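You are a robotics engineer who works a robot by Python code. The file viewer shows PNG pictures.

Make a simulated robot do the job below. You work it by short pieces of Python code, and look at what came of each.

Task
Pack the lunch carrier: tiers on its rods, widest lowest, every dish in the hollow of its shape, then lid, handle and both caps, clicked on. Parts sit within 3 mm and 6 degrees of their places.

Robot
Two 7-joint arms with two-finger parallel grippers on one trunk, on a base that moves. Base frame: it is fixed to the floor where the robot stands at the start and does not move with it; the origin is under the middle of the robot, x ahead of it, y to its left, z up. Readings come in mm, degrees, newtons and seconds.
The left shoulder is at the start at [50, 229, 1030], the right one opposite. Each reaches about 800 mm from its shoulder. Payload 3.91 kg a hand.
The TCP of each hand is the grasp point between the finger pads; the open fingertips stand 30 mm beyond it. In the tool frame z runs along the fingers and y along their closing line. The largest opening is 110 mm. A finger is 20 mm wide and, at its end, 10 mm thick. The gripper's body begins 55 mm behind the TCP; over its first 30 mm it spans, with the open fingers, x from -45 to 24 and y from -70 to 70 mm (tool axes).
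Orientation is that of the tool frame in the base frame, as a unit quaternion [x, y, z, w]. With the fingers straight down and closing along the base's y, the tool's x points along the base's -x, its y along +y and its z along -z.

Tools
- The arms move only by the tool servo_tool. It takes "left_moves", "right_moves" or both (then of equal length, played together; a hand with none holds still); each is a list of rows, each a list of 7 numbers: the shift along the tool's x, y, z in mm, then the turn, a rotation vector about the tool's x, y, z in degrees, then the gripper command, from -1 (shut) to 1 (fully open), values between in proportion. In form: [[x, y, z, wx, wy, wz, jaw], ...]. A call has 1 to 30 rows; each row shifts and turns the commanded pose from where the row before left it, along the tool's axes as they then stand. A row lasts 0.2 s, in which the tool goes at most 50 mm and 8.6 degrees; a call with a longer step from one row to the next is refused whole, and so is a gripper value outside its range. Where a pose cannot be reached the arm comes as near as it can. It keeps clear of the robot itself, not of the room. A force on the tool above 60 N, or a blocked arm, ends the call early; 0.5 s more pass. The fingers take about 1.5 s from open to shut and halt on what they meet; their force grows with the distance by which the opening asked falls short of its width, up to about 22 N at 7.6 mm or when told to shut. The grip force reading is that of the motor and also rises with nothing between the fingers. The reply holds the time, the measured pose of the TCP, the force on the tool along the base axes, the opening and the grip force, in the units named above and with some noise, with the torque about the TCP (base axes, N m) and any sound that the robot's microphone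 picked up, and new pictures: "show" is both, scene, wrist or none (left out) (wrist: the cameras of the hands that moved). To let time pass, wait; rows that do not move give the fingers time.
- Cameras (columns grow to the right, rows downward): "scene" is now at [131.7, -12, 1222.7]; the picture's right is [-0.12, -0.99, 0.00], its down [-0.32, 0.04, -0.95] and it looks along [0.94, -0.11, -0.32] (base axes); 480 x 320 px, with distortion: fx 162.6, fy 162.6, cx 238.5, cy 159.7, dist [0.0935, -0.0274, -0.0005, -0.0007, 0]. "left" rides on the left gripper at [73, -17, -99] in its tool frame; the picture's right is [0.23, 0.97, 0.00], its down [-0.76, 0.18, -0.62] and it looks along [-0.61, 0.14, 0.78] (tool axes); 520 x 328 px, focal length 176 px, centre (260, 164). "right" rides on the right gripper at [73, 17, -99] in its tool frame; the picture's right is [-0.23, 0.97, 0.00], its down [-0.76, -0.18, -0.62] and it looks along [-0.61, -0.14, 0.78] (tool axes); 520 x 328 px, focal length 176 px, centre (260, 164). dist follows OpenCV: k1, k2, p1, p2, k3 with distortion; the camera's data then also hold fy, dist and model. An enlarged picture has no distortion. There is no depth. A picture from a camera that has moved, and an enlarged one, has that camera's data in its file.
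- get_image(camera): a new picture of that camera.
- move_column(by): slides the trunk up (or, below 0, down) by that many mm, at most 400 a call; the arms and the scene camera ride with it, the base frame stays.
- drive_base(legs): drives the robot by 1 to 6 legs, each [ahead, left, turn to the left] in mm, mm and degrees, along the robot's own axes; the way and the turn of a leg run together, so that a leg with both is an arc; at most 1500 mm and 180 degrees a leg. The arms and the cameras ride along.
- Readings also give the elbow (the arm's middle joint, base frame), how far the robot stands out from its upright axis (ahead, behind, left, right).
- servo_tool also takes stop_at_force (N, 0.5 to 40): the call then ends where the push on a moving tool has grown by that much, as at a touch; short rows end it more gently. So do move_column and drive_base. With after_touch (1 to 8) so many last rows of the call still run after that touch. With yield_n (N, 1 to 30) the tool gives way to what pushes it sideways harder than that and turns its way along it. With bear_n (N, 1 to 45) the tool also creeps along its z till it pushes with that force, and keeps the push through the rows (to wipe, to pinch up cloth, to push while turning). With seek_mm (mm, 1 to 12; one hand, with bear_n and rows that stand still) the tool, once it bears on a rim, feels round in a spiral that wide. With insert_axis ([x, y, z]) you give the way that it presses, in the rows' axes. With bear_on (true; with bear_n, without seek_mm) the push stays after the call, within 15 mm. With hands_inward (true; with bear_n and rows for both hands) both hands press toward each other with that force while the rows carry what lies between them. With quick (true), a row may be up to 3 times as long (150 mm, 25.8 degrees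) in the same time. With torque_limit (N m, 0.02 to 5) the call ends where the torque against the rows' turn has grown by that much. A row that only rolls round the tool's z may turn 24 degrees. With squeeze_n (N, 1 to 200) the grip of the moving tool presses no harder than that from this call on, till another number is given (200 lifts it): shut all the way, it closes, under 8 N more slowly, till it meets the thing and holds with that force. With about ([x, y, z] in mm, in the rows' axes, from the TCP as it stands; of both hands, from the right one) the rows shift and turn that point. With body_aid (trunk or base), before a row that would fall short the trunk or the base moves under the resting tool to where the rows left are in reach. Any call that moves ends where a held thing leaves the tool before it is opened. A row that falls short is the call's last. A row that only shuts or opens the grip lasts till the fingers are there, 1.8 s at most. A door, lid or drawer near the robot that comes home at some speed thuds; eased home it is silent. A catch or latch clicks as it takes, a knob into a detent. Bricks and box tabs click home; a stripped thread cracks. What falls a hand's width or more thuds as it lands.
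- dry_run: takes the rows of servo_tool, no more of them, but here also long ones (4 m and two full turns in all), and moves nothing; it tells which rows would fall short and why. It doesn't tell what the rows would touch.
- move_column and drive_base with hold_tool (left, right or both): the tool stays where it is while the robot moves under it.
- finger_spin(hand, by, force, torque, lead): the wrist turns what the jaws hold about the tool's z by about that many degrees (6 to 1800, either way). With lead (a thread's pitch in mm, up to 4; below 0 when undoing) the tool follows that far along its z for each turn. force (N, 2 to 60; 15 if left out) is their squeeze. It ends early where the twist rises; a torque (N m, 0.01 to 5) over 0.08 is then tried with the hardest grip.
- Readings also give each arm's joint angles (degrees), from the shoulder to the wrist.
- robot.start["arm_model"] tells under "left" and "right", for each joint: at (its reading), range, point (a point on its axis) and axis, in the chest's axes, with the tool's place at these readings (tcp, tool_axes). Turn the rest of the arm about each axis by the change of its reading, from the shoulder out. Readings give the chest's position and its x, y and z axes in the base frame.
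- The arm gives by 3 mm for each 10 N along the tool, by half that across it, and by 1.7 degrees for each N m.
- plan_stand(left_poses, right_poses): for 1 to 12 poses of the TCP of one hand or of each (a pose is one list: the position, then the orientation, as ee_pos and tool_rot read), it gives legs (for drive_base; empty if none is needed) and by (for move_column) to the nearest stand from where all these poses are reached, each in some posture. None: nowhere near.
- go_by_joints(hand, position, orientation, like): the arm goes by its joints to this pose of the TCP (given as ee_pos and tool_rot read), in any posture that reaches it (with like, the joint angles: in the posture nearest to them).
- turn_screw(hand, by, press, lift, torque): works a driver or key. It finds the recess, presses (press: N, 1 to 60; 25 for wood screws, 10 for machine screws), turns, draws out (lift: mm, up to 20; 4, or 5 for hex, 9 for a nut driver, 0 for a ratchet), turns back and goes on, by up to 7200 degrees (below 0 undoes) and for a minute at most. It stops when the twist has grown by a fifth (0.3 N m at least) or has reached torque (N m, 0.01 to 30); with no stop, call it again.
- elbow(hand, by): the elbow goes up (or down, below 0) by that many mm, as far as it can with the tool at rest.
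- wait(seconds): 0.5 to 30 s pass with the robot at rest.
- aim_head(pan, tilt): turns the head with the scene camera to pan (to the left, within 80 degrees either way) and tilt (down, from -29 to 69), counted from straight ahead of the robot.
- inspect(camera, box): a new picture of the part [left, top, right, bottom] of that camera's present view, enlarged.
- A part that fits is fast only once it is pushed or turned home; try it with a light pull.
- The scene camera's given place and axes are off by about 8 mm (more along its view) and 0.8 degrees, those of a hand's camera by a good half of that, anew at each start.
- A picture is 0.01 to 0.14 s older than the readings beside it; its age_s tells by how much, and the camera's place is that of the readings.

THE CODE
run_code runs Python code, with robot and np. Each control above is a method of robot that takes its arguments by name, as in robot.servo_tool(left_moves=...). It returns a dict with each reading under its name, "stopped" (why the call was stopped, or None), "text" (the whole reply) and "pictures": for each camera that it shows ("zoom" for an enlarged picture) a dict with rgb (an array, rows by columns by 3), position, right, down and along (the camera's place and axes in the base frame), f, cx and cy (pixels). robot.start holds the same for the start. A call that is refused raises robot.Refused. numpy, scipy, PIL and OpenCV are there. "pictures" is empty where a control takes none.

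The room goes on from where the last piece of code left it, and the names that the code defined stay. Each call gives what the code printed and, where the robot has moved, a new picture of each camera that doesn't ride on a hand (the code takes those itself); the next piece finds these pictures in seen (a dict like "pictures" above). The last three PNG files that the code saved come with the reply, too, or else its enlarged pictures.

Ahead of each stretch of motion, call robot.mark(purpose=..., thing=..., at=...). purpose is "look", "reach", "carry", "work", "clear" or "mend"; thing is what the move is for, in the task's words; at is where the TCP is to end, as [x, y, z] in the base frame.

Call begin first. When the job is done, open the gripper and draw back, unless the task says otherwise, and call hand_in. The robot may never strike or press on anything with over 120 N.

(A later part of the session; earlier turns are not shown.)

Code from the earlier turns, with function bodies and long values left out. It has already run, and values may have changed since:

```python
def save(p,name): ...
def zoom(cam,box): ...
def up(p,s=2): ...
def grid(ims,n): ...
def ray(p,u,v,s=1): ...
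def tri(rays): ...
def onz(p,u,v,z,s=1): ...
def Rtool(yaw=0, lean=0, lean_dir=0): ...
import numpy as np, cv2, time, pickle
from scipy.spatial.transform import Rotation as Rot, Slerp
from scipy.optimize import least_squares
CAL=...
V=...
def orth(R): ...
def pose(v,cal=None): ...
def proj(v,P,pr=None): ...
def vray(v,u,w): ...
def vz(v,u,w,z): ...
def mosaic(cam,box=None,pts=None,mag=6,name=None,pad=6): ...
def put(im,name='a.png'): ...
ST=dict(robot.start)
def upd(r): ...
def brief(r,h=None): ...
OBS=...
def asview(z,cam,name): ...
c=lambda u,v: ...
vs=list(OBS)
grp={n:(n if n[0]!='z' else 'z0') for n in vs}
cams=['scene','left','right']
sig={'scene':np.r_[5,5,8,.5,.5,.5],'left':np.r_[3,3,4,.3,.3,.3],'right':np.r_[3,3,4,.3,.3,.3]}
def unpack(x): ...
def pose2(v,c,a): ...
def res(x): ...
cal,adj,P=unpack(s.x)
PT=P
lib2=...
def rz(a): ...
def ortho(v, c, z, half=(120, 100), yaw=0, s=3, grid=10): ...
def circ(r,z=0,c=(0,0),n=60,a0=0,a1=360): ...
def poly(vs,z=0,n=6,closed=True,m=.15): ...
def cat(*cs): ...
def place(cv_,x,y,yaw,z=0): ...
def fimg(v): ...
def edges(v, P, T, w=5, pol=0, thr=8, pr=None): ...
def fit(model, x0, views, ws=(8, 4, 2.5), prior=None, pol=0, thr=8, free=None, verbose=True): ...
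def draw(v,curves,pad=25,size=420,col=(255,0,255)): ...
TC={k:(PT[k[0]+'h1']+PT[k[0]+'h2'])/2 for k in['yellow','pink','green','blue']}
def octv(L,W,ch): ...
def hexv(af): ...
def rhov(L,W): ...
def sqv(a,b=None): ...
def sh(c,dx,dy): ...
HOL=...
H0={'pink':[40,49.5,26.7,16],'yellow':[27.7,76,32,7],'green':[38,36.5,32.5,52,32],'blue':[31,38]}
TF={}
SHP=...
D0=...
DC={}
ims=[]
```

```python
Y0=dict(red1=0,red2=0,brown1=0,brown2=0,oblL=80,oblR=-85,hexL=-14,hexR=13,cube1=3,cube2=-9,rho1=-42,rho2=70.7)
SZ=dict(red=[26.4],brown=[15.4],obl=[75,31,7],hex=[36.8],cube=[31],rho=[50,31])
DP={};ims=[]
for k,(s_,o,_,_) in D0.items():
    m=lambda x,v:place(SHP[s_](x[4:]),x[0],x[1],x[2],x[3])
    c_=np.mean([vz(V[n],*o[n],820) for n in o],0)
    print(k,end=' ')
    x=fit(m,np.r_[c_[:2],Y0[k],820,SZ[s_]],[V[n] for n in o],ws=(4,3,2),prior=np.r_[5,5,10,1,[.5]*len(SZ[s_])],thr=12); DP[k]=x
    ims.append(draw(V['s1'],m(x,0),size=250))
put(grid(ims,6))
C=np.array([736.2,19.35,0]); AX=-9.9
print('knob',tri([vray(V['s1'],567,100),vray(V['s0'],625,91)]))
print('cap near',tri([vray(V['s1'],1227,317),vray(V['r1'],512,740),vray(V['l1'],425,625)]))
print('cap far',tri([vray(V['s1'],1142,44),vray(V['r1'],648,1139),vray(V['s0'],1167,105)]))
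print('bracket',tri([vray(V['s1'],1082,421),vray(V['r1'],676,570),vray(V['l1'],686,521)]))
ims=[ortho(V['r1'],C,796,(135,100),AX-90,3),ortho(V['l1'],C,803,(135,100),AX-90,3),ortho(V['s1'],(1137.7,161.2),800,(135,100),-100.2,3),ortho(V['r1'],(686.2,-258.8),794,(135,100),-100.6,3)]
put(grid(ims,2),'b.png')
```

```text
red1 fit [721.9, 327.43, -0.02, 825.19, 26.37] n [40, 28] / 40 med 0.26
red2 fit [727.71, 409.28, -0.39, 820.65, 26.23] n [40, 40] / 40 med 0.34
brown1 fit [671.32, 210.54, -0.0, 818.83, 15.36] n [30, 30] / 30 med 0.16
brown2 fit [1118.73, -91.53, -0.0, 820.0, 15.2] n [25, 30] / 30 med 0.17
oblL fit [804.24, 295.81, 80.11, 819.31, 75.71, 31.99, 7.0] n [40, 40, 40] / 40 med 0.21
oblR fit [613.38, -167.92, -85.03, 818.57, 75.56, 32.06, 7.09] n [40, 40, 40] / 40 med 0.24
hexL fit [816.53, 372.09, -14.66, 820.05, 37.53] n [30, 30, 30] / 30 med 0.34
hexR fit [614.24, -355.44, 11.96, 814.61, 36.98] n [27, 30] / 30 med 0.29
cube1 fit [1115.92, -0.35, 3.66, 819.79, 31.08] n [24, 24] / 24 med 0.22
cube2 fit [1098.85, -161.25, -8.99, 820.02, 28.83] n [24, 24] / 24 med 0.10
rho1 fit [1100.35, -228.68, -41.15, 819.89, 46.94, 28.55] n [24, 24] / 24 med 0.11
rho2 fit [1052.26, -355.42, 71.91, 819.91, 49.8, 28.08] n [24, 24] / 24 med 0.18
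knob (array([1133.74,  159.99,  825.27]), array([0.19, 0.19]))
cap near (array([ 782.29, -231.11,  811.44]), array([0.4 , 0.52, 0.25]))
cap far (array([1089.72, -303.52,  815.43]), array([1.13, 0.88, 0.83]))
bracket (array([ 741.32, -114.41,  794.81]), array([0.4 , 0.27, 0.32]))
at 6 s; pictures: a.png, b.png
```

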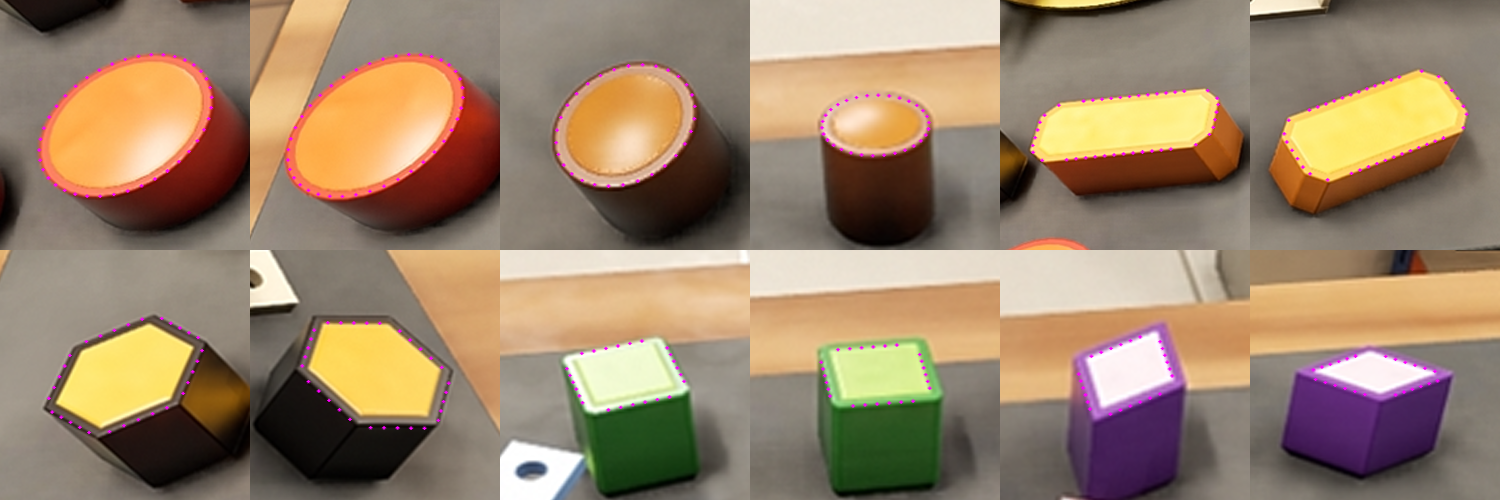

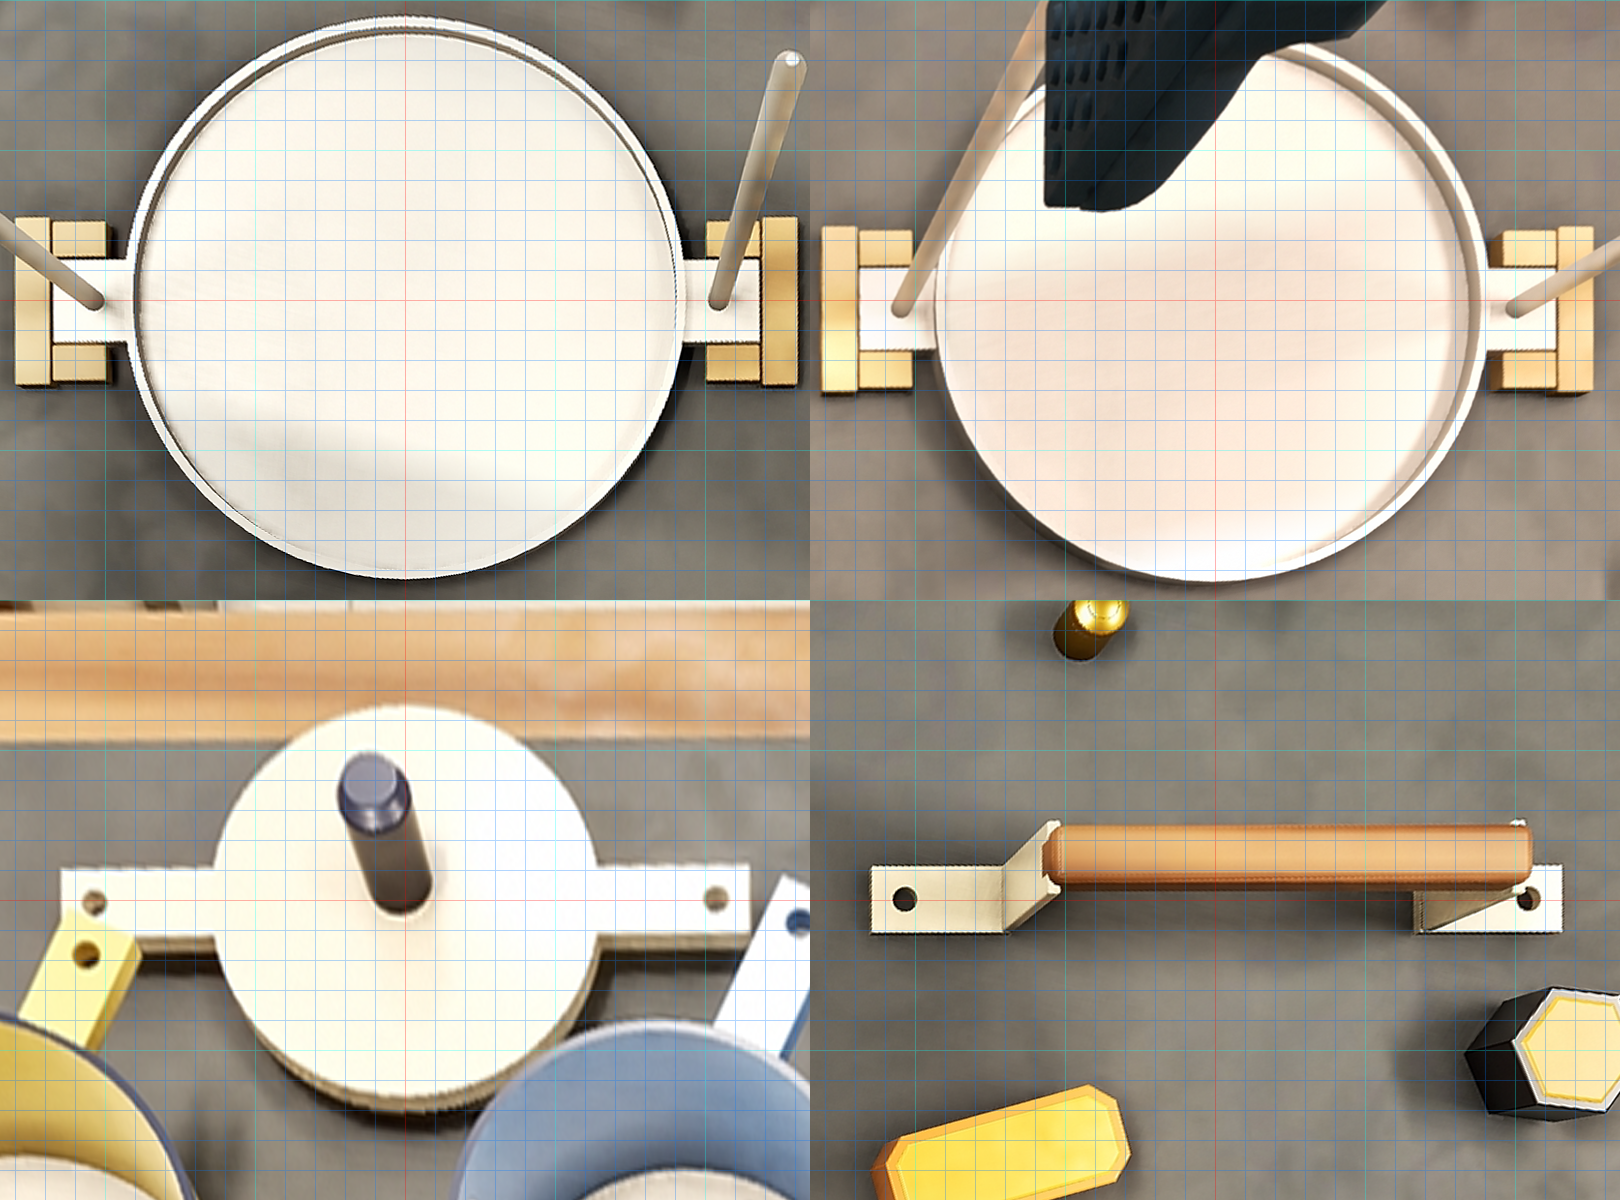

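```python
lib3=r'''
AM=robot.start['arm_model']
def chest(st=None):
    st=ST if st is None else st
    return np.array(st['chest position'],float),orth(np.array(st['chest axes'],float).T)
def chest_from(x,y,hd,z): return np.array([x,y,z],float),rz(hd)
def rotm(ax,a):
    K=np.array([[0,-ax[2],ax[1]],[ax[2],0,-ax[0]],[-ax[1],ax[0],0]]); return np.eye(3)+np.sin(a)*K+(1-np.cos(a))*K@K
AMN={h:dict(at=np.array(AM[h]['at']),pt=np.array(AM[h]['point']),ax=np.array(AM[h]['axis'])/np.linalg.norm(AM[h]['axis'],axis=1,keepdims=True),tcp=np.array(AM[h]['tcp']),R=orth(np.array(AM[h]['tool_axes']).T),rng=np.array(AM[h]['range'])) for h in['left','right']}
def fk(h,q,ch):
    m=AMN[h]; t,R=ch[0].copy(),ch[1].copy(); pts=[];axs=[]
    for i in range(7):
        pts.append(R@m['pt'][i]+t); axs.append(R@m['ax'][i])
        Ri=rotm(m['ax'][i],np.radians(q[i]-m['at'][i])); t=t+R@(m['pt'][i]-Ri@m['pt'][i]); R=R@Ri
    return R@m['tcp']+t,R@m['R'],np.array(pts),np.array(axs)
def ik(h,q,ch,p,R,it=30):
    q=np.array(q,float); rng=AMN[h]['rng']
    for _ in range(it):
        p0,R0,pts,axs=fk(h,q,ch); e=np.r_[(p-p0)/300,Rot.from_matrix(R@R0.T).as_rotvec()]
        if np.abs(e).max()<1e-4: break
        J=np.vstack([np.cross(axs,p0-pts).T/300,axs.T]); W=np.ones(7)
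        for _2 in range(3):
            dq=np.degrees(W*(J.T@np.linalg.solve((J*W)@J.T+1e-4*np.eye(6),e)))
            bad=((q+dq<rng[:,0])&(dq<0))|((q+dq>rng[:,1])&(dq>0))
            if not bad.any(): break
            W[bad]=1e-4
        q=np.clip(q+dq*min(1,15/np.abs(dq).max()),rng[:,0],rng[:,1])
    p0,R0,pts,axs=fk(h,q,ch)
    return q,np.linalg.norm(p-p0)+300*np.linalg.norm(Rot.from_matrix(R@R0.T).as_rotvec()),pts
def RT(cam_az,lean=0,lean_az=0):
    # fingers down, tool x (camera side) toward azimuth cam_az; fingertips lean toward lean_az
    a=np.radians(lean_az); return rotm(np.array([np.sin(a),-np.cos(a),0]),np.radians(lean))@rz(cam_az)@np.diag([1.,-1,-1])
def meas(h,st=None):
    st=ST if st is None else st
    return np.array(st[h+'_ee_pos'],float),Rot.from_quat(st[h+'_tool_rot']).as_matrix()
if 'EST' not in globals(): EST={h:meas(h) for h in['left','right']}; JAW={'left':110.,'right':110.}; LOG=[]
def jawc(w): return float(np.clip(-1+2*w/110,-1,1))
def path(start,wps,j0,v=42,w=7.8,blend=30,acc=2.0):
    # wps: (p,R,jaw_mm); corners rounded; returns list of poses per row
    P=[start[0]]+[np.array(a[0],float) for a in wps]; Rs=[start[1]]+[a[1] for a in wps]; Js=[j0]+[a[2] for a in wps]
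    L=[max(np.linalg.norm(P[i+1]-P[i])/v,np.degrees(Rot.from_matrix(Rs[i+1]@Rs[i].T).magnitude())/w,1e-3) for i in range(len(wps))]
    S=np.r_[0,np.cumsum(L)]; b=[0]+[min(blend/v,L[i]/2,L[i+1]/2) for i in range(len(L)-1)]+[0]
    sl=Slerp(S,Rot.from_matrix(Rs)); P=np.array(P)
    def lin(s): s=min(max(s,0),S[-1]); return np.array([np.interp(s,S,P[:,k]) for k in range(3)]),sl(s)
    def at(s):
        for i in range(1,len(S)-1):
            if abs(s-S[i])<b[i]:
                t=(s-S[i]+b[i])/(2*b[i]); (p0,r0),(p1,r1),(p2,r2)=lin(S[i]-b[i]),lin(S[i]),lin(S[i]+b[i])
                rv=(1-t)**2*(r0*r1.inv()).as_rotvec()+t**2*(r2*r1.inv()).as_rotvec()
                return (1-t)**2*p0+2*t*(1-t)*p1+t*t*p2,Rot.from_rotvec(rv)*r1
        return lin(s)
    n=1
    while True:
        k=np.arange(n)+.5; sp=np.minimum(1,np.minimum(k,n-k)/acc+.1)
        if sp.sum()>=S[-1]: break
        n+=1
    ss=np.cumsum(sp)/sp.sum()*S[-1]
    return [(at(s)[0],at(s)[1].as_matrix(),float(np.interp(s,S,Js))) for s in ss]
def torows(start,ps):
    rows=[]; p,R=start
    for p1,R1,j in ps:
        rows.append([float(a) for a in np.r_[R.T@(p1-p),np.degrees(Rot.from_matrix(R.T@R1).as_rotvec()),jawc(j)]]); p,R=p1,R1
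    return rows
def sim(h,ps,q=None,ch=None,show=True):
    q=np.array(ST[h+'_joint angles']) if q is None else q; ch=chest() if ch is None else ch; worst=0; mg=999; out=[]
    for p,R,j in ps:
        q,e,pts=ik(h,q,ch,p,R); worst=max(worst,e); rng=AMN[h]['rng']; mg=min(mg,np.minimum(q-rng[:,0],rng[:,1]-q).min()); out.append((q,pts))
    if show: print(' sim',h,len(ps),'rows err %.1f margin %.0f'%(worst,mg),np.round(q),'elbow',np.round(pts[3]))
    return q,out
def dry(h,ps):
    if len(ps)>30: ps=ps[len(ps)%2-1::2] if len(ps)%2 else ps[1::2]
    t=robot.dry_run(**{h+'_moves':torows(EST[h],ps)})['text']; print(' dry:',t); return t=='every row is in reach'
def short(r,h):
    p,R=meas(h,r); s='%s t=%.1f p=%s F=%s M=%s w=%.1f g=%.1f q=%s'%(h,r['t'],p.tolist(),list(r[h+'_ft_force']),list(r[h+'_moment']),r[h+'_grip_width'],r[h+'_gripper_force'],np.round(r[h+'_joint angles']).astype(int).tolist())
    print(s.replace('np.float64',''))
def extras(r):
    ex={k:v for k,v in r.items() if k not in robot.start}
    if r['stopped']: print(' STOPPED:',r['stopped'])
    if ex: print(' extra:',ex)
def run(left=None,right=None,**kw):
    hs={h:ps for h,ps in(('left',left),('right',right)) if ps is not None}; n=max(len(p) for p in hs.values())
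    for h in hs: hs[h]=hs[h]+[hs[h][-1]]*(n-len(hs[h]))
    rows={h:torows(EST[h],hs[h]) for h in hs}
    for i in range(0,n,30):
        r=upd(robot.servo_tool(**{h+'_moves':rows[h][i:i+30] for h in hs},**kw))
        if r['stopped']: break
    extras(r)
    for h in hs:
        p,R=meas(h,r); pc,Rc,j=hs[h][-1]; JAW[h]=j; dr=Rot.from_matrix(R@Rc.T).as_rotvec()
        short(r,h); print('   off',np.round(p-pc,1),np.round(np.degrees(dr),2))
        if r['stopped'] or np.linalg.norm(p-pc)>4 or 'bear_n' in kw or 'yield_n' in kw: EST[h]=(p,R)
        else: EST[h]=(pc+.35*(p-pc),Rot.from_rotvec(.35*dr).as_matrix()@Rc)
    LOG.append({k:v for k,v in r.items() if k!='pictures'})
    return r
def mk(purpose,thing,at): robot.mark(purpose=purpose,thing=thing,at=[float(a) for a in at])
def pol2(r,az): return np.array([r*np.cos(np.radians(az)),r*np.sin(np.radians(az)),0])
def up3(z): return np.array([0,0,z],float)
'''
open('lib3.py','w').write(lib3); exec(lib3)
for h in['left','right']:
    p,R,pts,_=fk(h,ST[h+'_joint angles'],chest()); print(p,meas(h)[0],pts[3],ST[h+'_elbow'])
gaz=-132
pc=np.array([923.2,-125.05,0]); g=pc+pol2(84,gaz)+up3(843); Rg=RT(gaz-90)
ps=path(EST['right'],[(g+[-40,30,230],Rg,60),(g+up3(60),Rg,40)],110)
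q,_=sim('right',ps); dry('right',ps)
ps2=path((g+up3(60),Rg),[(g,Rg,30)],40); q,_=sim('right',ps2,q)
rot=-99.9+34.9
t=C+pol2(84,gaz+rot); Rt=RT(gaz-90+rot)
ps3=path((g,Rg),[(g+up3(200),Rg,0),(t+up3(1030),Rt,0)],0); q,_=sim('right',ps3,q)
ps4=path((t+up3(1030),Rt),[(t+up3(847),Rt,0)],0); q,_=sim('right',ps4,q)
dry('right',[ps[5],ps[-1],ps2[-1]]+ps3[::2]+ps4)
```

```text
[ 675.83  243.21 1154.93] [ 674.9  243.5 1154.3] [ 513.    494.93 1366.65] [511.1, 494.9, 1362.6]
[ 668.47  -52.66 1236.18] [ 668.1  -53.  1236.1] [ 522.36 -277.82 1290.01] [522.3, -276.4, 1290.9]
 sim right 12 rows err 0.0 margin 1 [  86.   15.  -94.   42.  -89.   84. -122.] elbow [ 574. -249. 1125.]
 dry: every row is in reach
 sim right 3 rows err 0.0 margin 33 [  80.   12.  -95.   36.  -90.   78. -125.] elbow [ 576. -233. 1094.]
 sim right 15 rows err 0.0 margin 18 [102.  15. -89. 103. -78.  91.   4.] elbow [ 571. -244. 1211.]
 sim right 6 rows err 0.0 margin 25 [  85.   13. -105.  100.  -98.   75.    5.] elbow [ 579. -236. 1116.]
 dry: every row is in reach
at 6 s; pictures: scene
```

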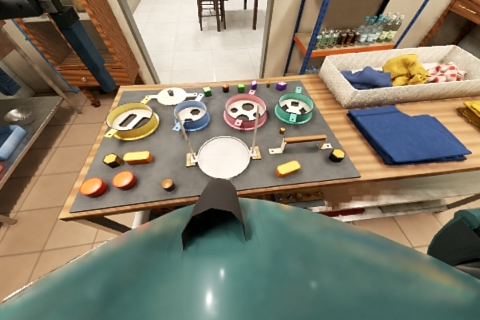

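```python
mk('reach','widest tier (pink)',g)
r=run(right=ps)
v=mosaic('right',box=[100,0,470,200],name='r2'); print(v['n'],v['img'].shape)
pm=place(HOL['pink'](TF['pink'][4:]),*TF['pink'][:4])
im=v['img'].copy()
for q_ in proj(v,cat(pm,circ(85,839.2,pc[:2],120))[0]): cv2.circle(im,(int(q_[0]),int(q_[1])),3,(0,255,0),-1)
put(cv2.resize(im,None,fx=.6,fy=.6,interpolation=cv2.INTER_AREA))
```

```text
extra: {"right joints allow a turn about the tool's z of": [300.0, -50.0]}
right t=9.0 p=[870.7, -185.0, 903.2] F=[-0.9, -1.4, 0.5] M=[0.02, 0.02, 0.04] w=40.2 g=0.1 q=[89, 14, -105, 40, -79, 80, -124]
   off [3.7 2.5 0.2] [-0.13  0.3  -0.09]
20 (1201, 2221, 3)
at 9 s; pictures: scene, a.png
```

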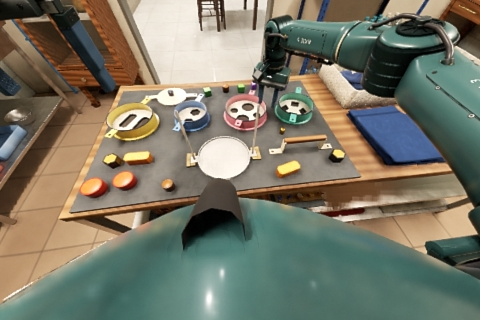

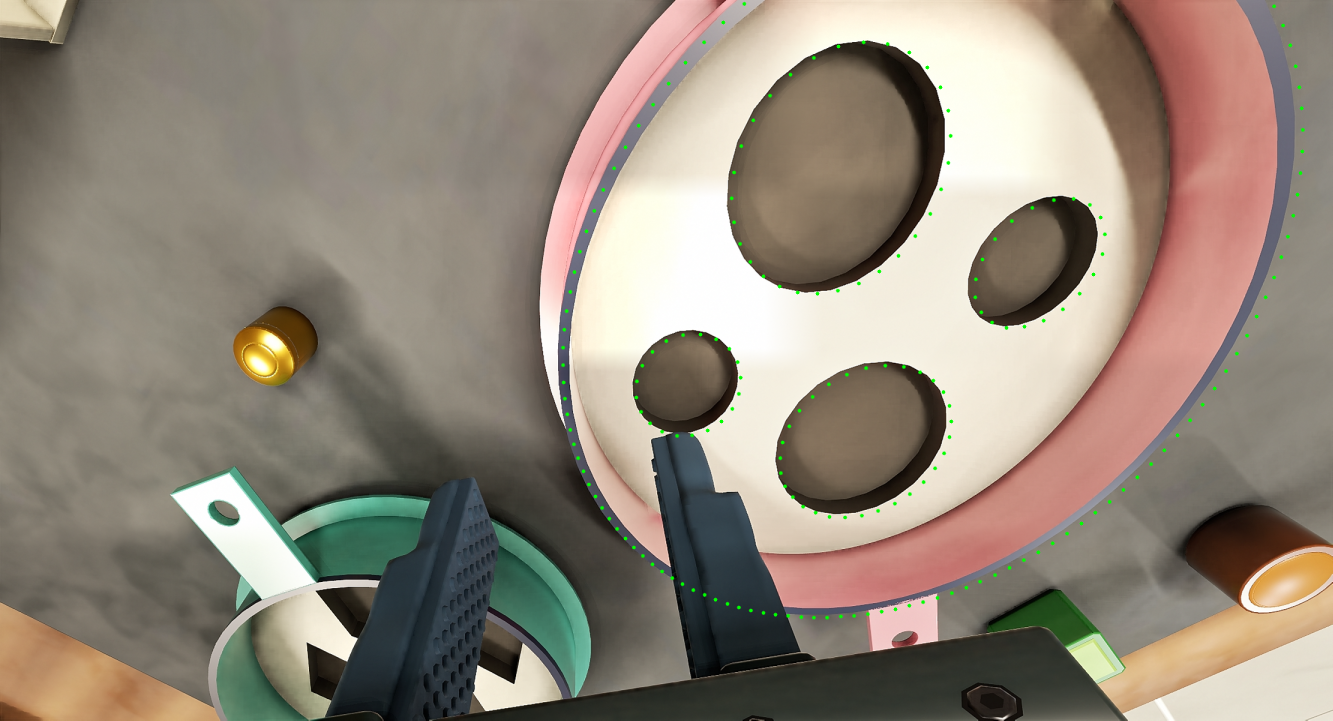

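```python
print(ST['chest position'],ST['robot x, y, heading'])
def fingers(v,w=None):
    h=v['cam']; p,R=meas(h,v['state']); w=v['state'][h+'_grip_width'] if w is None else w
    out=[]
    for s in(1,-1):
        c=poly([(10,s*w/2,0),(10,s*w/2,30),(-10,s*w/2,30),(-10,s*w/2,0)],closed=False,n=10,m=0)
        c2=poly([(10,s*w/2,30),(10,s*(w/2+10),30),(10,s*(w/2+10),20)],closed=False,n=5,m=0)
        c=cat(c,c2); out.append((c[0]@R.T+p,c[1]@R.T))
    return out
def toolcam(v):
    p,R=meas(v['cam'],v['state']); return R.T@(v['pos']-p),R.T@v['R']
for n in['r0','r1','r2','l0','l1']: 
    a,b=toolcam(V[n]); print(n,a,np.round(b.T,4).tolist())
def bright(im,g=.55): return (255*(im/255.)**g).astype(np.uint8)
ims=[]
for n in['r2','r1','l1']:
    ims+=[bright(draw(V[n],f,size=500,pad=60)) for f in fingers(V[n])]
put(grid(ims,3))
```

```text
[283.5, 105.2, 1149.7] [282.5, 108.0, -11.2]
r0 [ 75.7  16.  -99.7] [[-0.2266, 0.974, 0.0008], [-0.7625, -0.1769, -0.6223], [-0.606, -0.1416, 0.7827]]
r1 [ 74.03  17.06 -98.  ] [[-0.2261, 0.9741, -0.0003], [-0.7615, -0.177, -0.6235], [-0.6074, -0.1408, 0.7818]]
r2 [ 74.26  13.74 -96.  ] [[-0.2263, 0.9741, -0.0003], [-0.7624, -0.1773, -0.6223], [-0.6062, -0.1406, 0.7828]]
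l0 [ 72.43 -16.46 -99.4 ] [[0.2265, 0.974, -0.0028], [-0.7621, 0.1755, -0.6232], [-0.6065, 0.1433, 0.7821]]
l1 [ 71.9  -17.42 -99.  ] [[0.2263, 0.9741, -0.0006], [-0.7615, 0.1766, -0.6236], [-0.6073, 0.1416, 0.7817]]
at 9 s; pictures: a.png
```

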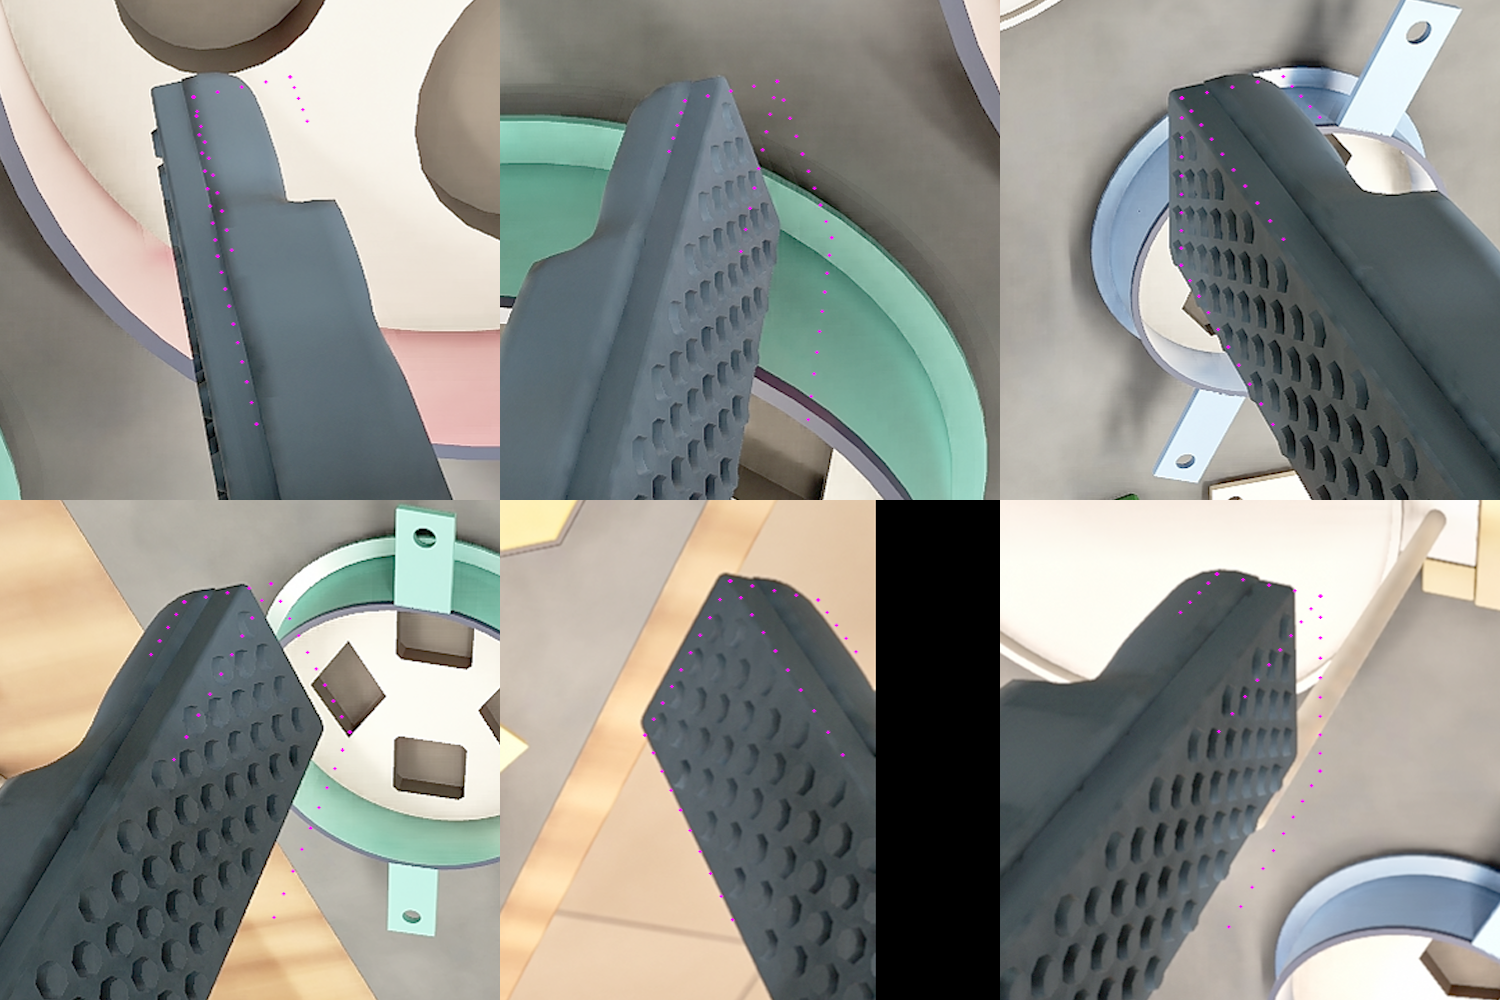

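```python
def mount(h):
    s=1 if h=='right' else -1; az=np.radians(13.09); el=np.arcsin(.7824)
    al=np.array([-np.cos(el)*np.cos(az),-s*np.cos(el)*np.sin(az),np.sin(el)]); rt=np.array([-s*np.sin(az),np.cos(az),0]); 
    return np.array([73,17*s,-99.]),np.c_[rt,np.cross(al,rt),al]
def tcp_from(h,pos,R):
    m,Rm=mount(h); Rt_=R@Rm.T; return pos-Rt_@m,Rt_
def camtcp(h):
    p=robot.get_image(camera=h)['pictures'][h]; return tcp_from(h,np.array(p['position'],float),orth(np.c_[p['right'],p['down'],p['along']]))
for i in range(4):
    if i: upd(robot.wait(seconds=.5))
    for h in['right','left']:
        p,R=camtcp(h); f_=fk(h,ST[h+'_joint angles'],chest())
        print(h,'cam',p,'read',meas(h)[0],'fk',f_[0],'rot cam-read',np.degrees(Rot.from_matrix(R@meas(h)[1].T).as_rotvec()),'cam-cmd',np.degrees(Rot.from_matrix(R@(Rg if h=='right' else RT(168.8)).T).as_rotvec()))
    print(robot.get_image(camera='scene')['pictures']['scene']['position'],ST['chest position'],ST['right_ft_force'])
put(np.zeros((8,8,3),np.uint8))
```

```text
right cam [ 867.57 -186.5   900.18] read [ 870.7 -185.   903.2] fk [ 869.31 -186.24  902.39] rot cam-read [0.04 0.01 0.01] cam-cmd [-0.1   0.3  -0.08]
left cam [ 676.32  243.11 1154.49] read [ 675.2  243.6 1154.5] fk [ 676.5   243.14 1155.01] rot cam-read [ 0.03 -0.07 -0.02] cam-cmd [ 0.03 -0.07  0.27]
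[ 386.1   76.  1283.1] [283.5, 105.2, 1149.7] [-0.9, -1.4, 0.5]
right cam [ 867.59 -186.6   900.48] read [ 870.7 -185.   903.5] fk [ 869.31 -186.24  902.39] rot cam-read [ 0.04 -0.01  0.01] cam-cmd [-0.09  0.29 -0.08]
left cam [ 676.22  243.   1154.49] read [ 675.1  243.5 1154.5] fk [ 676.5   243.14 1155.01] rot cam-read [ 0.03 -0.07 -0.02] cam-cmd [ 0.03 -0.07  0.28]
[ 386.    75.9 1283.1] [283.5, 105.2, 1149.7] [0.2, 0.6, -0.5]
right cam [ 867.58 -186.61  900.49] read [ 870.7 -185.1  903.5] fk [ 869.31 -186.24  902.39] rot cam-read [ 0.04 -0.01 -0.01] cam-cmd [-0.09  0.28 -0.1 ]
left cam [ 676.22  243.1  1154.5 ] read [ 675.1  243.6 1154.5] fk [ 676.5   243.14 1155.01] rot cam-read [ 0.03 -0.07 -0.02] cam-cmd [ 0.03 -0.07  0.28]
[ 386.    75.9 1283.1] [283.5, 105.2, 1149.7] [-0.3, 0.2, -0.1]
right cam [ 867.57 -186.6   900.48] read [ 870.7 -185.1  903.5] fk [ 869.31 -186.24  902.39] rot cam-read [ 0.04 -0.01 -0.  ] cam-cmd [-0.09  0.29 -0.09]
left cam [ 676.22  243.1  1154.6 ] read [ 675.1  243.6 1154.5] fk [ 676.5   243.14 1155.01] rot cam-read [ 0.03 -0.07 -0.02] cam-cmd [ 0.03 -0.07  0.28]
[ 386.    75.9 1283.1] [283.5, 105.2, 1149.7] [-0.8, 0.7, -0.8]
at 11 s; pictures: scene, a.png
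```

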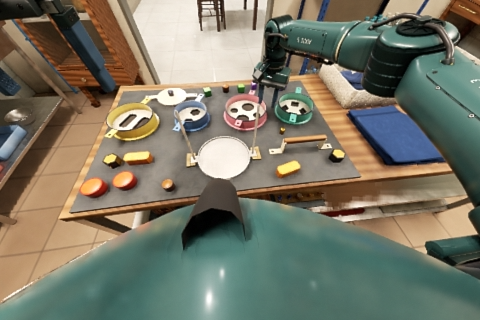

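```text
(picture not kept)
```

```python
def toolview(v,he=None):
    # the same picture, with the tool frame as world
    m,Rm=mount(v['cam']); u=dict(v); u.pop('adj',None); u['pos']=m; u['R']=Rm; return u
def padcurves(w,pw=10,zt=30,sides=(1,-1)):
    return [poly([(pw,s*w/2,-25),(pw,s*w/2,zt),(-pw,s*w/2,zt),(-pw,s*w/2,-10)],closed=False,n=[16,10,14],m=.1) for s in sides]
clk={'right':[('r1',(10,-55,30),(322,845)),('r1',(-10,-55,30),(378,945)),('r1',(10,55,30),(1111,677)),('r1',(-10,55,30),(1112,800)),('r2',(10,-20.1,30),(473/.6,478/.6)),('r2',(-10,-20.1,30),(499/.6,540/.6)),('r2',(10,20.1,30),(652/.6,439/.6))],
'left':[('l1',(10,-55,30),(1154,630)),('l1',(-10,-55,30),(1156,760)),('l1',(10,55,30),(1985,807)),('l1',(-10,55,30),(1927,915))]}
for h in clk:
    def f(c):
        return np.concatenate([proj(V[n],np.array(P_,float),pose(toolview(V[n]),c))[0]-uv for n,P_,uv in clk[h]]+[(c[3:]-CAL[h][3:])/.1])
    s=least_squares(f,CAL[h]); print(h,s.x,CAL[h],np.round(s.fun,1))
    m,Rm=mount(h); print(' cam in tool',m+Rm@s.x[:3],m+Rm@CAL[h][:3]); CAL[h+'_f']=s.x
ims=[]
for n,w in[('r2',40.2),('r1',110),('l1',110)]:
    u=toolview(V[n]); u['cam']=V[n]['cam']+'_f'
    ims+=[bright(draw(u,c_,size=500,pad=30)) for c_ in padcurves(w)]
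put(grid(ims,3))
```

```text
right [ 2.15 -0.12 -1.3  -0.4  -0.29 -0.1 ] [ 0.72  1.62 -3.47 -0.21 -0.36 -0.2 ] [-1.8 -4.9  1.7  4.   0.1 -4.6 -0.7  7.3  3.8 -5.7  4.   7.2 -6.3 -1.9 -2.   0.7  1. ]
 cam in tool [ 73.39  19.3  -99.94] [  73.71   17.91 -102.73]
left [-2.47  4.03  5.61 -0.39  0.08  0.17] [-3.57  2.12  2.79 -0.28  0.17  0.21] [ 1.3 -7.3  0.8  8.5  1.6 -4.6 -4.3  4.3 -1.1 -0.9 -0.3]
 cam in tool [ 65.96 -17.9  -97.12] [ 68.88 -19.71 -98.13]
at 11 s; pictures: a.png
```

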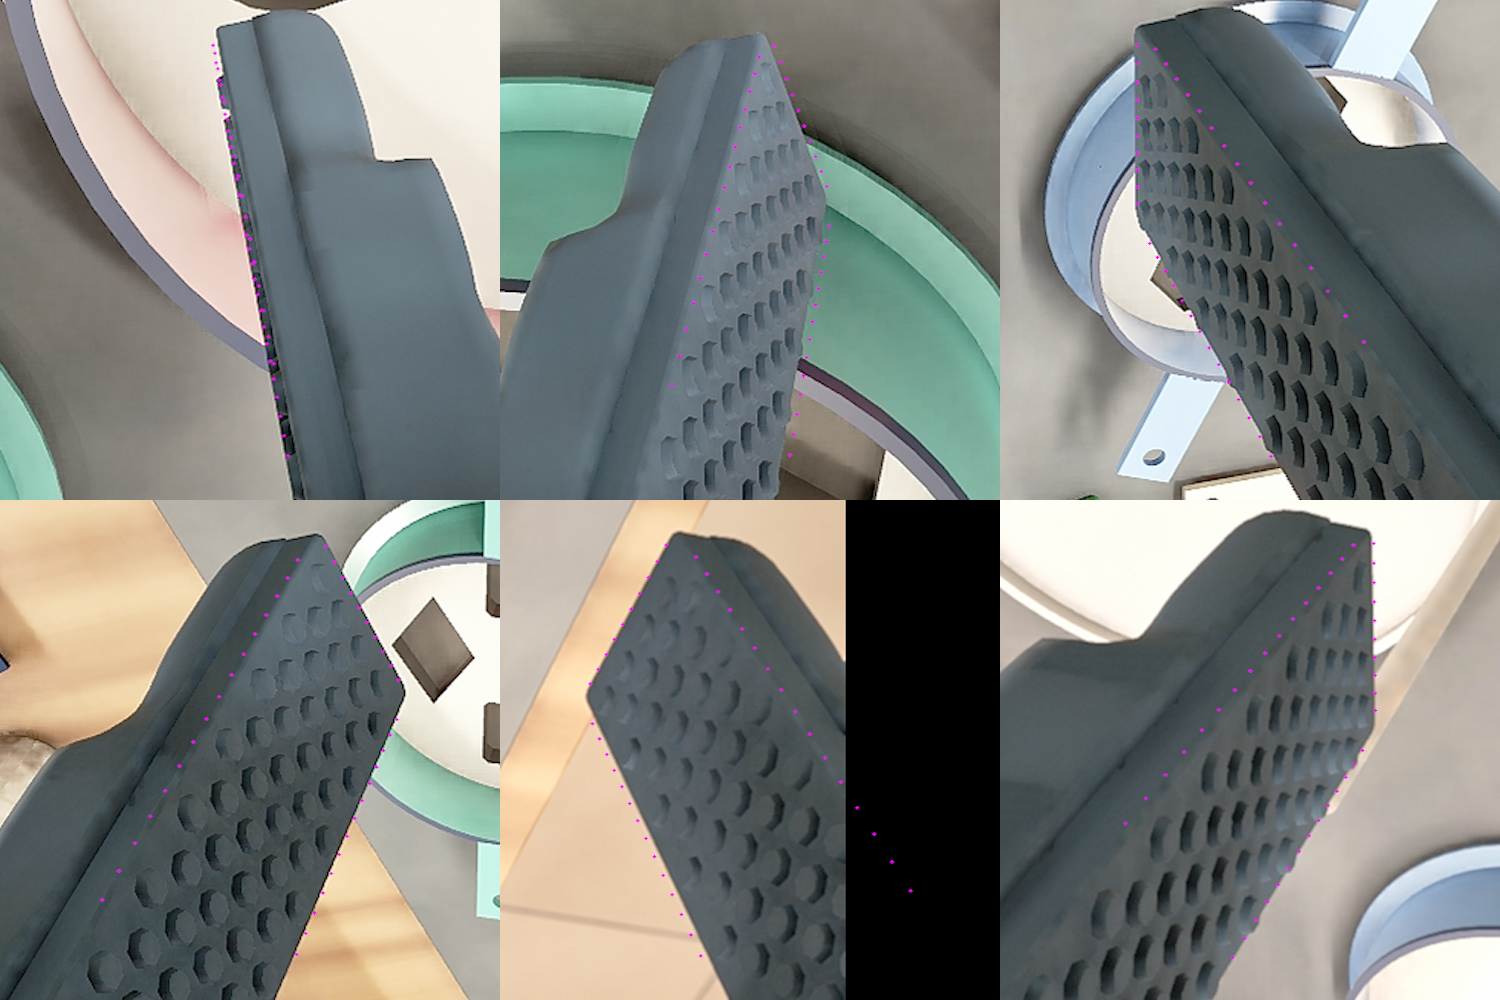

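```python
lib4=r'''
from scipy.sparse import lil_matrix
class BA:
    def __init__(s): s.p={}; s.pri={}; s.blocks=[]
    def add(s,k,val,mean=None,sig=None):
        s.p[k]=np.array(val,float).ravel()
        if sig is not None: s.pri[k]=(np.array(val if mean is None else mean,float).ravel(),np.array(sig,float).ravel())
    def view(s,n):
        if 'v_'+n not in s.p: s.add('v_'+n,V[n].get('adj',np.zeros(6)),np.zeros(6),[1.2,1.2,1.2,.06,.06,.06] if V[n]['cam']=='scene' else [1.2,1.2,1.2,.04,.04,.04])
    def pr(s,n,c,a):
        p,R=pose(V[n],c); return p+a[:3],Rot.from_rotvec(np.radians(a[3:])).as_matrix()@R
    def block(s,keys,fn,name=''): s.blocks.append(dict(keys=keys,fn=fn,name=name))
    def point(s,n,keys,fn,uv,sig=.9,g=None):
        g=g or n; s.view(g)
        s.block(['c_'+V[n]['cam'],'v_'+g]+keys,lambda c,a,*x:(proj(V[n],fn(*x),s.pr(n,c,a))[0]-uv)/sig,n+':'+keys[0])
    def edge(s,n,keys,fn,pol=0,thr=15,sig=1.2,name=None):
        s.view(n); b=dict(keys=['c_'+V[n]['cam'],'v_'+n]+keys,edge=(n,fn,pol,thr,sig),name=n+':'+(name or keys[0])); s.blocks.append(b); return b
    def refresh(s,w,only=None):
        for b in s.blocks:
            if 'edge' in b and (only is None or 'fn' not in b or b['edge'][0] in only):
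                n,fn,pol,thr,sig=b['edge']; x=[s.p[k] for k in b['keys']]; P,T=fn(*x[2:])
                q,nn,ok=edges(V[n],P,T,w,pol,thr,s.pr(n,x[0],x[1]))
                b['fn']=(lambda n,fn,q,nn,ok,sig:lambda c,a,*x:((proj(V[n],fn(*x)[0][ok],s.pr(n,c,a))-q[ok])*nn[ok]).sum(1)/sig)(n,fn,q,nn,ok,sig)
    def solve(s,it=6,cs=1.0):
        ks=list(s.p); off=dict(zip(ks,np.r_[0,np.cumsum([len(s.p[k]) for k in ks])])); N=sum(len(s.p[k]) for k in ks)
        for _ in range(it):
            H=np.eye(N)*1e-6; g=np.zeros(N)
            for k,(m,sg) in s.pri.items():
                i=np.arange(off[k],off[k]+len(m)); H[i,i]+=1/sg**2; g[i]+=(s.p[k]-m)/sg**2
            for b in s.blocks:
                x=[s.p[k] for k in b['keys']]; r=np.atleast_1d(b['fn'](*x)); b['r']=r
                if len(r)==0: continue
                J=[];I=[]
                for j,k in enumerate(b['keys']):
                    for i in range(len(x[j])):
                        y=list(x); y[j]=x[j].copy(); y[j][i]+=1e-3; J.append((b['fn'](*y)-r)/1e-3); I.append(off[k]+i)
                J=np.array(J).reshape(len(I),-1).T; wt=1/(1+(r/(cs if 'edge' in b else 2))**2)
                H[np.ix_(I,I)]+=(J*wt[:,None]).T@J; g[I]+=J.T@(wt*r)
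            d=-np.linalg.solve(H,g)
            for k in ks: s.p[k]=s.p[k]+d[off[k]:off[k]+len(s.p[k])]
        sd=np.sqrt(np.diag(np.linalg.inv(H))); s.sd={k:sd[off[k]:off[k]+len(s.p[k])] for k in ks}
    def commit(s):
        for k in s.p:
            if k[:2]=='c_': CAL[k[2:]]=s.p[k].copy()
            if k[:2]=='v_': V[k[2:]]['adj']=s.p[k].copy()
    def show(s,pre=None):
        for k in s.p:
            if pre is None or any(k.startswith(a) for a in pre): print(k,np.round(s.p[k],2).tolist(),'+-',np.round(s.sd[k],2).tolist())
    def resid(s,only=None): print({b['name']:(len(b['r']),round(float(np.median(np.abs(b['r']))),2)) for b in s.blocks if 'edge' in b and len(b['r']) and (only is None or b['edge'][0] in only)})
'''
open('lib4.py','w').write(lib4); exec(lib4)
B=BA()
for c_ in cams: B.add('c_'+c_,CAL[c_],np.zeros(6),sig[c_])
B.add('z',[788.2,839.2,808,794,800,1003.7]) # mat, ear top, insert, handle foot, lid, rod tip
B.add('half',[103.9])
for k in TF: B.add('T_'+k,TF[k][:3]); B.add('H_'+k,TF[k][4:])
B.add('T_lid',[1137.7,161.2,-100.2]); B.add('T_handle',[686.2,-258.8,-100.6]); B.add('T_car',[736.2,19.35,-99.9])
for k in['mBL','mBR','mFL']: B.add(k,PT[k][:2])
own={'y':('T_yellow',1),'p':('T_pink',1),'g':('T_green',1),'b':('T_blue',1),'h':('T_handle',3),'l':('T_lid',4),'r':('T_car',5)}
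def holefn(zi,sg): return lambda T,z,hf:np.r_[T[:2],z[zi]]+pol2(sg*hf[0],T[2])
for n,o in OBS.items():
    for k,uv in o.items():
        if k[0]=='m':
            if k in B.p: B.point(n,[k,'z'],lambda a,z:np.r_[a,z[0]],np.array(uv),g=grp[n])
        else: B.point(n,[own[k[0]][0],'z','half'],holefn(own[k[0]][1],-1 if k[-1] in'1L' else 1),np.array(uv),g=grp[n])
def holfn(k): return lambda T,H,z:place(HOL[k](H),*T,z[2])
for k,vv in [('pink',['s1','r1','r2']),('yellow',['s1','r1','l1']),('green',['s1','r1','l1']),('blue',['s1','l1'])]:
    for n in vv: B.edge(n,['T_'+k,'H_'+k,'z'],holfn(k),pol=1,thr=25,sig=2 if n=='r2' else 1)
B.add('pad',[11,.3,30],sig=[1,.5,.4])
def padblock(n,P_,uv):
    h=V[n]['cam']; u=toolview(V[n]); B.block(['c_'+h,'pad'],lambda c,pd:(proj(u,np.array([np.sign(P_[0])*pd[0],P_[1]+np.sign(P_[1])*pd[1],pd[2]]),pose(u,c))[0]-uv)/2,'pad')
for h in clk:
    for n,P_,uv in clk[h]: padblock(n,P_,np.array(uv))
for w_ in(14,7,3): B.refresh(w_); B.solve(3,cs=max(1,w_/4))
B.show(); B.resid(); B.commit()
print([np.round(b['r']*2,1).tolist() for b in B.blocks if b['name']=='pad'])
```

```text
c_scene [-5.23, 3.03, 14.38, -0.19, 0.1, -0.48] +- [1.17, 1.18, 1.29, 0.07, 0.07, 0.07]
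c_left [-3.09, 4.29, 3.74, -0.43, 0.24, 0.37] +- [0.24, 0.36, 0.74, 0.08, 0.07, 0.07]
c_right [2.47, 0.89, -3.37, -0.22, -0.41, -0.05] +- [0.22, 0.34, 0.83, 0.07, 0.07, 0.07]
z [785.94, 837.38, 805.6, 792.31, 797.86, 1002.95] +- [1.6, 1.28, 1.33, 1.32, 1.73, 1.05]
half [104.01] +- [0.25]
T_pink [924.81, -124.35, -35.1] +- [1.08, 0.81, 0.09]
H_pink [39.97, 49.97, 27.42, 16.48] +- [0.13, 0.15, 0.09, 0.07]
T_yellow [993.97, 314.16, -35.09] +- [1.32, 1.08, 0.13]
H_yellow [28.0, 76.88, 32.77, 7.2] +- [0.1, 0.27, 0.16, 0.18]
T_green [880.02, -330.19, -35.15] +- [1.08, 1.09, 0.1]
H_green [38.11, 37.05, 32.95, 53.62, 33.1] +- [0.16, 0.11, 0.16, 0.52, 0.32]
T_blue [963.99, 97.41, -35.16] +- [1.17, 0.8, 0.13]
H_blue [31.07, 38.77] +- [0.15, 0.19]
T_lid [1140.93, 162.28, -100.31] +- [2.24, 1.05, 0.36]
T_handle [686.87, -257.61, -100.83] +- [0.87, 0.91, 0.14]
T_car [737.2, 20.64, -100.09] +- [0.79, 0.66, 0.12]
mBL [1252.31, 376.8] +- [2.36, 1.54]
mBR [1098.75, -490.64] +- [1.85, 1.83]
mFL [681.35, 476.53] +- [1.59, 1.89]
v_s1 [0.55, -0.25, -0.6, -0.01, -0.01, 0.04] +- [0.84, 0.82, 0.81, 0.04, 0.05, 0.04]
v_s0 [-0.38, 0.3, -0.23, -0.0, 0.01, -0.01] +- [0.88, 0.89, 0.9, 0.04, 0.05, 0.05]
v_r1 [-0.06, -0.57, -0.03, -0.01, 0.01, -0.01] +- [0.66, 0.68, 0.73, 0.04, 0.04, 0.04]
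v_l1 [-1.59, 0.35, -0.37, 0.02, -0.0, -0.01] +- [0.76, 0.84, 0.8, 0.04, 0.04, 0.04]
v_r0 [0.93, 0.21, -0.21, -0.0, -0.01, -0.0] +- [0.9, 0.83, 0.83, 0.04, 0.04, 0.04]
v_z0 [-0.37, 0.16, 0.29, 0.02, 0.0, -0.01] +- [0.92, 0.86, 0.91, 0.05, 0.05, 0.05]
v_r2 [0.92, -0.2, 1.15, -0.0, -0.01, 0.01] +- [0.87, 0.78, 0.83, 0.04, 0.04, 0.04]
pad [9.26, 0.88, 29.99] +- [0.11, 0.24, 0.39]
{'s1:T_pink': (83, 0.14), 'r1:T_pink': (98, 0.11), 'r2:T_pink': (100, 0.15), 's1:T_yellow': (68, 0.08), 'r1:T_yellow': (76, 0.24), 'l1:T_yellow': (77, 0.32), 's1:T_green': (73, 0.08), 'r1:T_green': (88, 0.11), 'l1:T_green': (69, 0.22), 's1:T_blue': (44, 0.15), 'l1:T_blue': (47, 0.11)}
[[0.7, -0.7], [-0.9, -1.1], [0.6, -0.8], [0.2, -0.3], [1.8, -0.8], [-1.4, 2.1], [-1.1, 1.2], [0.1, 0.2], [-0.3, 3.6], [0.0, -0.3], [-0.3, -1.4]]
at 11 s; pictures: none, as the robot has not moved
```

```python
lib5=r'''
def run(left=None,right=None,**kw):
    hs={h:ps for h,ps in(('left',left),('right',right)) if ps is not None}; n=max(len(p) for p in hs.values())
    for h in hs: hs[h]=hs[h]+[hs[h][-1]]*(n-len(hs[h]))
    rows={h:torows(EST[h],hs[h]) for h in hs}
    for i in range(0,n,30):
        r=upd(robot.servo_tool(**{h+'_moves':rows[h][i:i+30] for h in hs},**kw))
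        if r['stopped']: break
    r.pop("right joints allow a turn about the tool's z of",None); r.pop("left joints allow a turn about the tool's z of",None)
    extras(r)
    for h in hs:
        p,R=camtcp(h); pc,Rc,j=hs[h][-1]; JAW[h]=j; dr=Rot.from_matrix(R@Rc.T).as_rotvec()
        short(r,h); print('   tcp',np.round(p,1),'off',np.round(p-pc,1),np.round(np.degrees(dr),2)); EST[h]=(p,R)
    LOG.append({k:v for k,v in r.items() if k!='pictures'})
    return r
def sync():
    for h in['left','right']: EST[h]=camtcp(h)
def hold(h,j,n=1): return [(EST[h][0],EST[h][1],j)]*n
def blank(): put(np.zeros((8,8,3),np.uint8))
'''
open('lib5.py','w').write(lib5); exec(lib5); sync()
Tp=B.p['T_pink']; ZZ=B.p['z']
x=fit(lambda x,v:[(*circ(x[0],x[2],Tp[:2],120),1),(*circ(x[1],x[2],Tp[:2],120),-1)],[85,82.5,837.4],[V['r2'],V['r1']],ws=(8,4,3),thr=10)
rw=(x[0]+x[1])/2
g=np.r_[Tp[:2],ZZ[2]+34]+pol2(rw,gaz)-V['r2']['adj'][:3]; print(g)
mk('reach','widest tier (pink)',g)
ps=path(EST['right'],[(g+up3(35),Rg,32),(g,Rg,28)],40,v=25)
r=run(right=ps)
if np.linalg.norm(EST['right'][0]-g)<1.5 and np.abs(r['right_ft_force']).max()<4:
    mk('work','pinch the pink tier wall',g)
    r=run(right=hold('right',0))
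v=mosaic('right',box=[170,0,520,200],name='r3'); put(cv2.resize(v['img'],None,fx=.5,fy=.5,interpolation=cv2.INTER_AREA))
```

```text
fit [85.82, 82.85, 837.54] n [131, 214] / 240 med 0.36
[ 867.46 -186.82  838.45]
right t=12.1 p=[866.7, -187.4, 840.7] F=[-0.1, 0.0, 0.5] M=[-0.02, 0.03, -0.02] w=28.0 g=0.1 q=[83, 12, -105, 35, -80, 75, -126]
   tcp [ 866.7 -187.4  838.8] off [-0.7 -0.5  0.3] [ 0.31 -0.12 -0.16]
 extra: {'left_mean force': [0.02, -0.04, 0.36], 'right_mean force': [-0.22, 0.05, -0.04]}
right t=12.9 p=[867.0, -186.5, 841.8] F=[0.7, 0.0, 0.3] M=[0.02, -0.01, 0.02] w=0.1 g=16.6 q=[83, 12, -105, 35, -80, 75, -126]
   tcp [ 866.5 -187.1  841.7] off [-0.2  0.3  3. ] [ 0.11 -0.09  0.13]
at 13 s; pictures: scene, a.png
```

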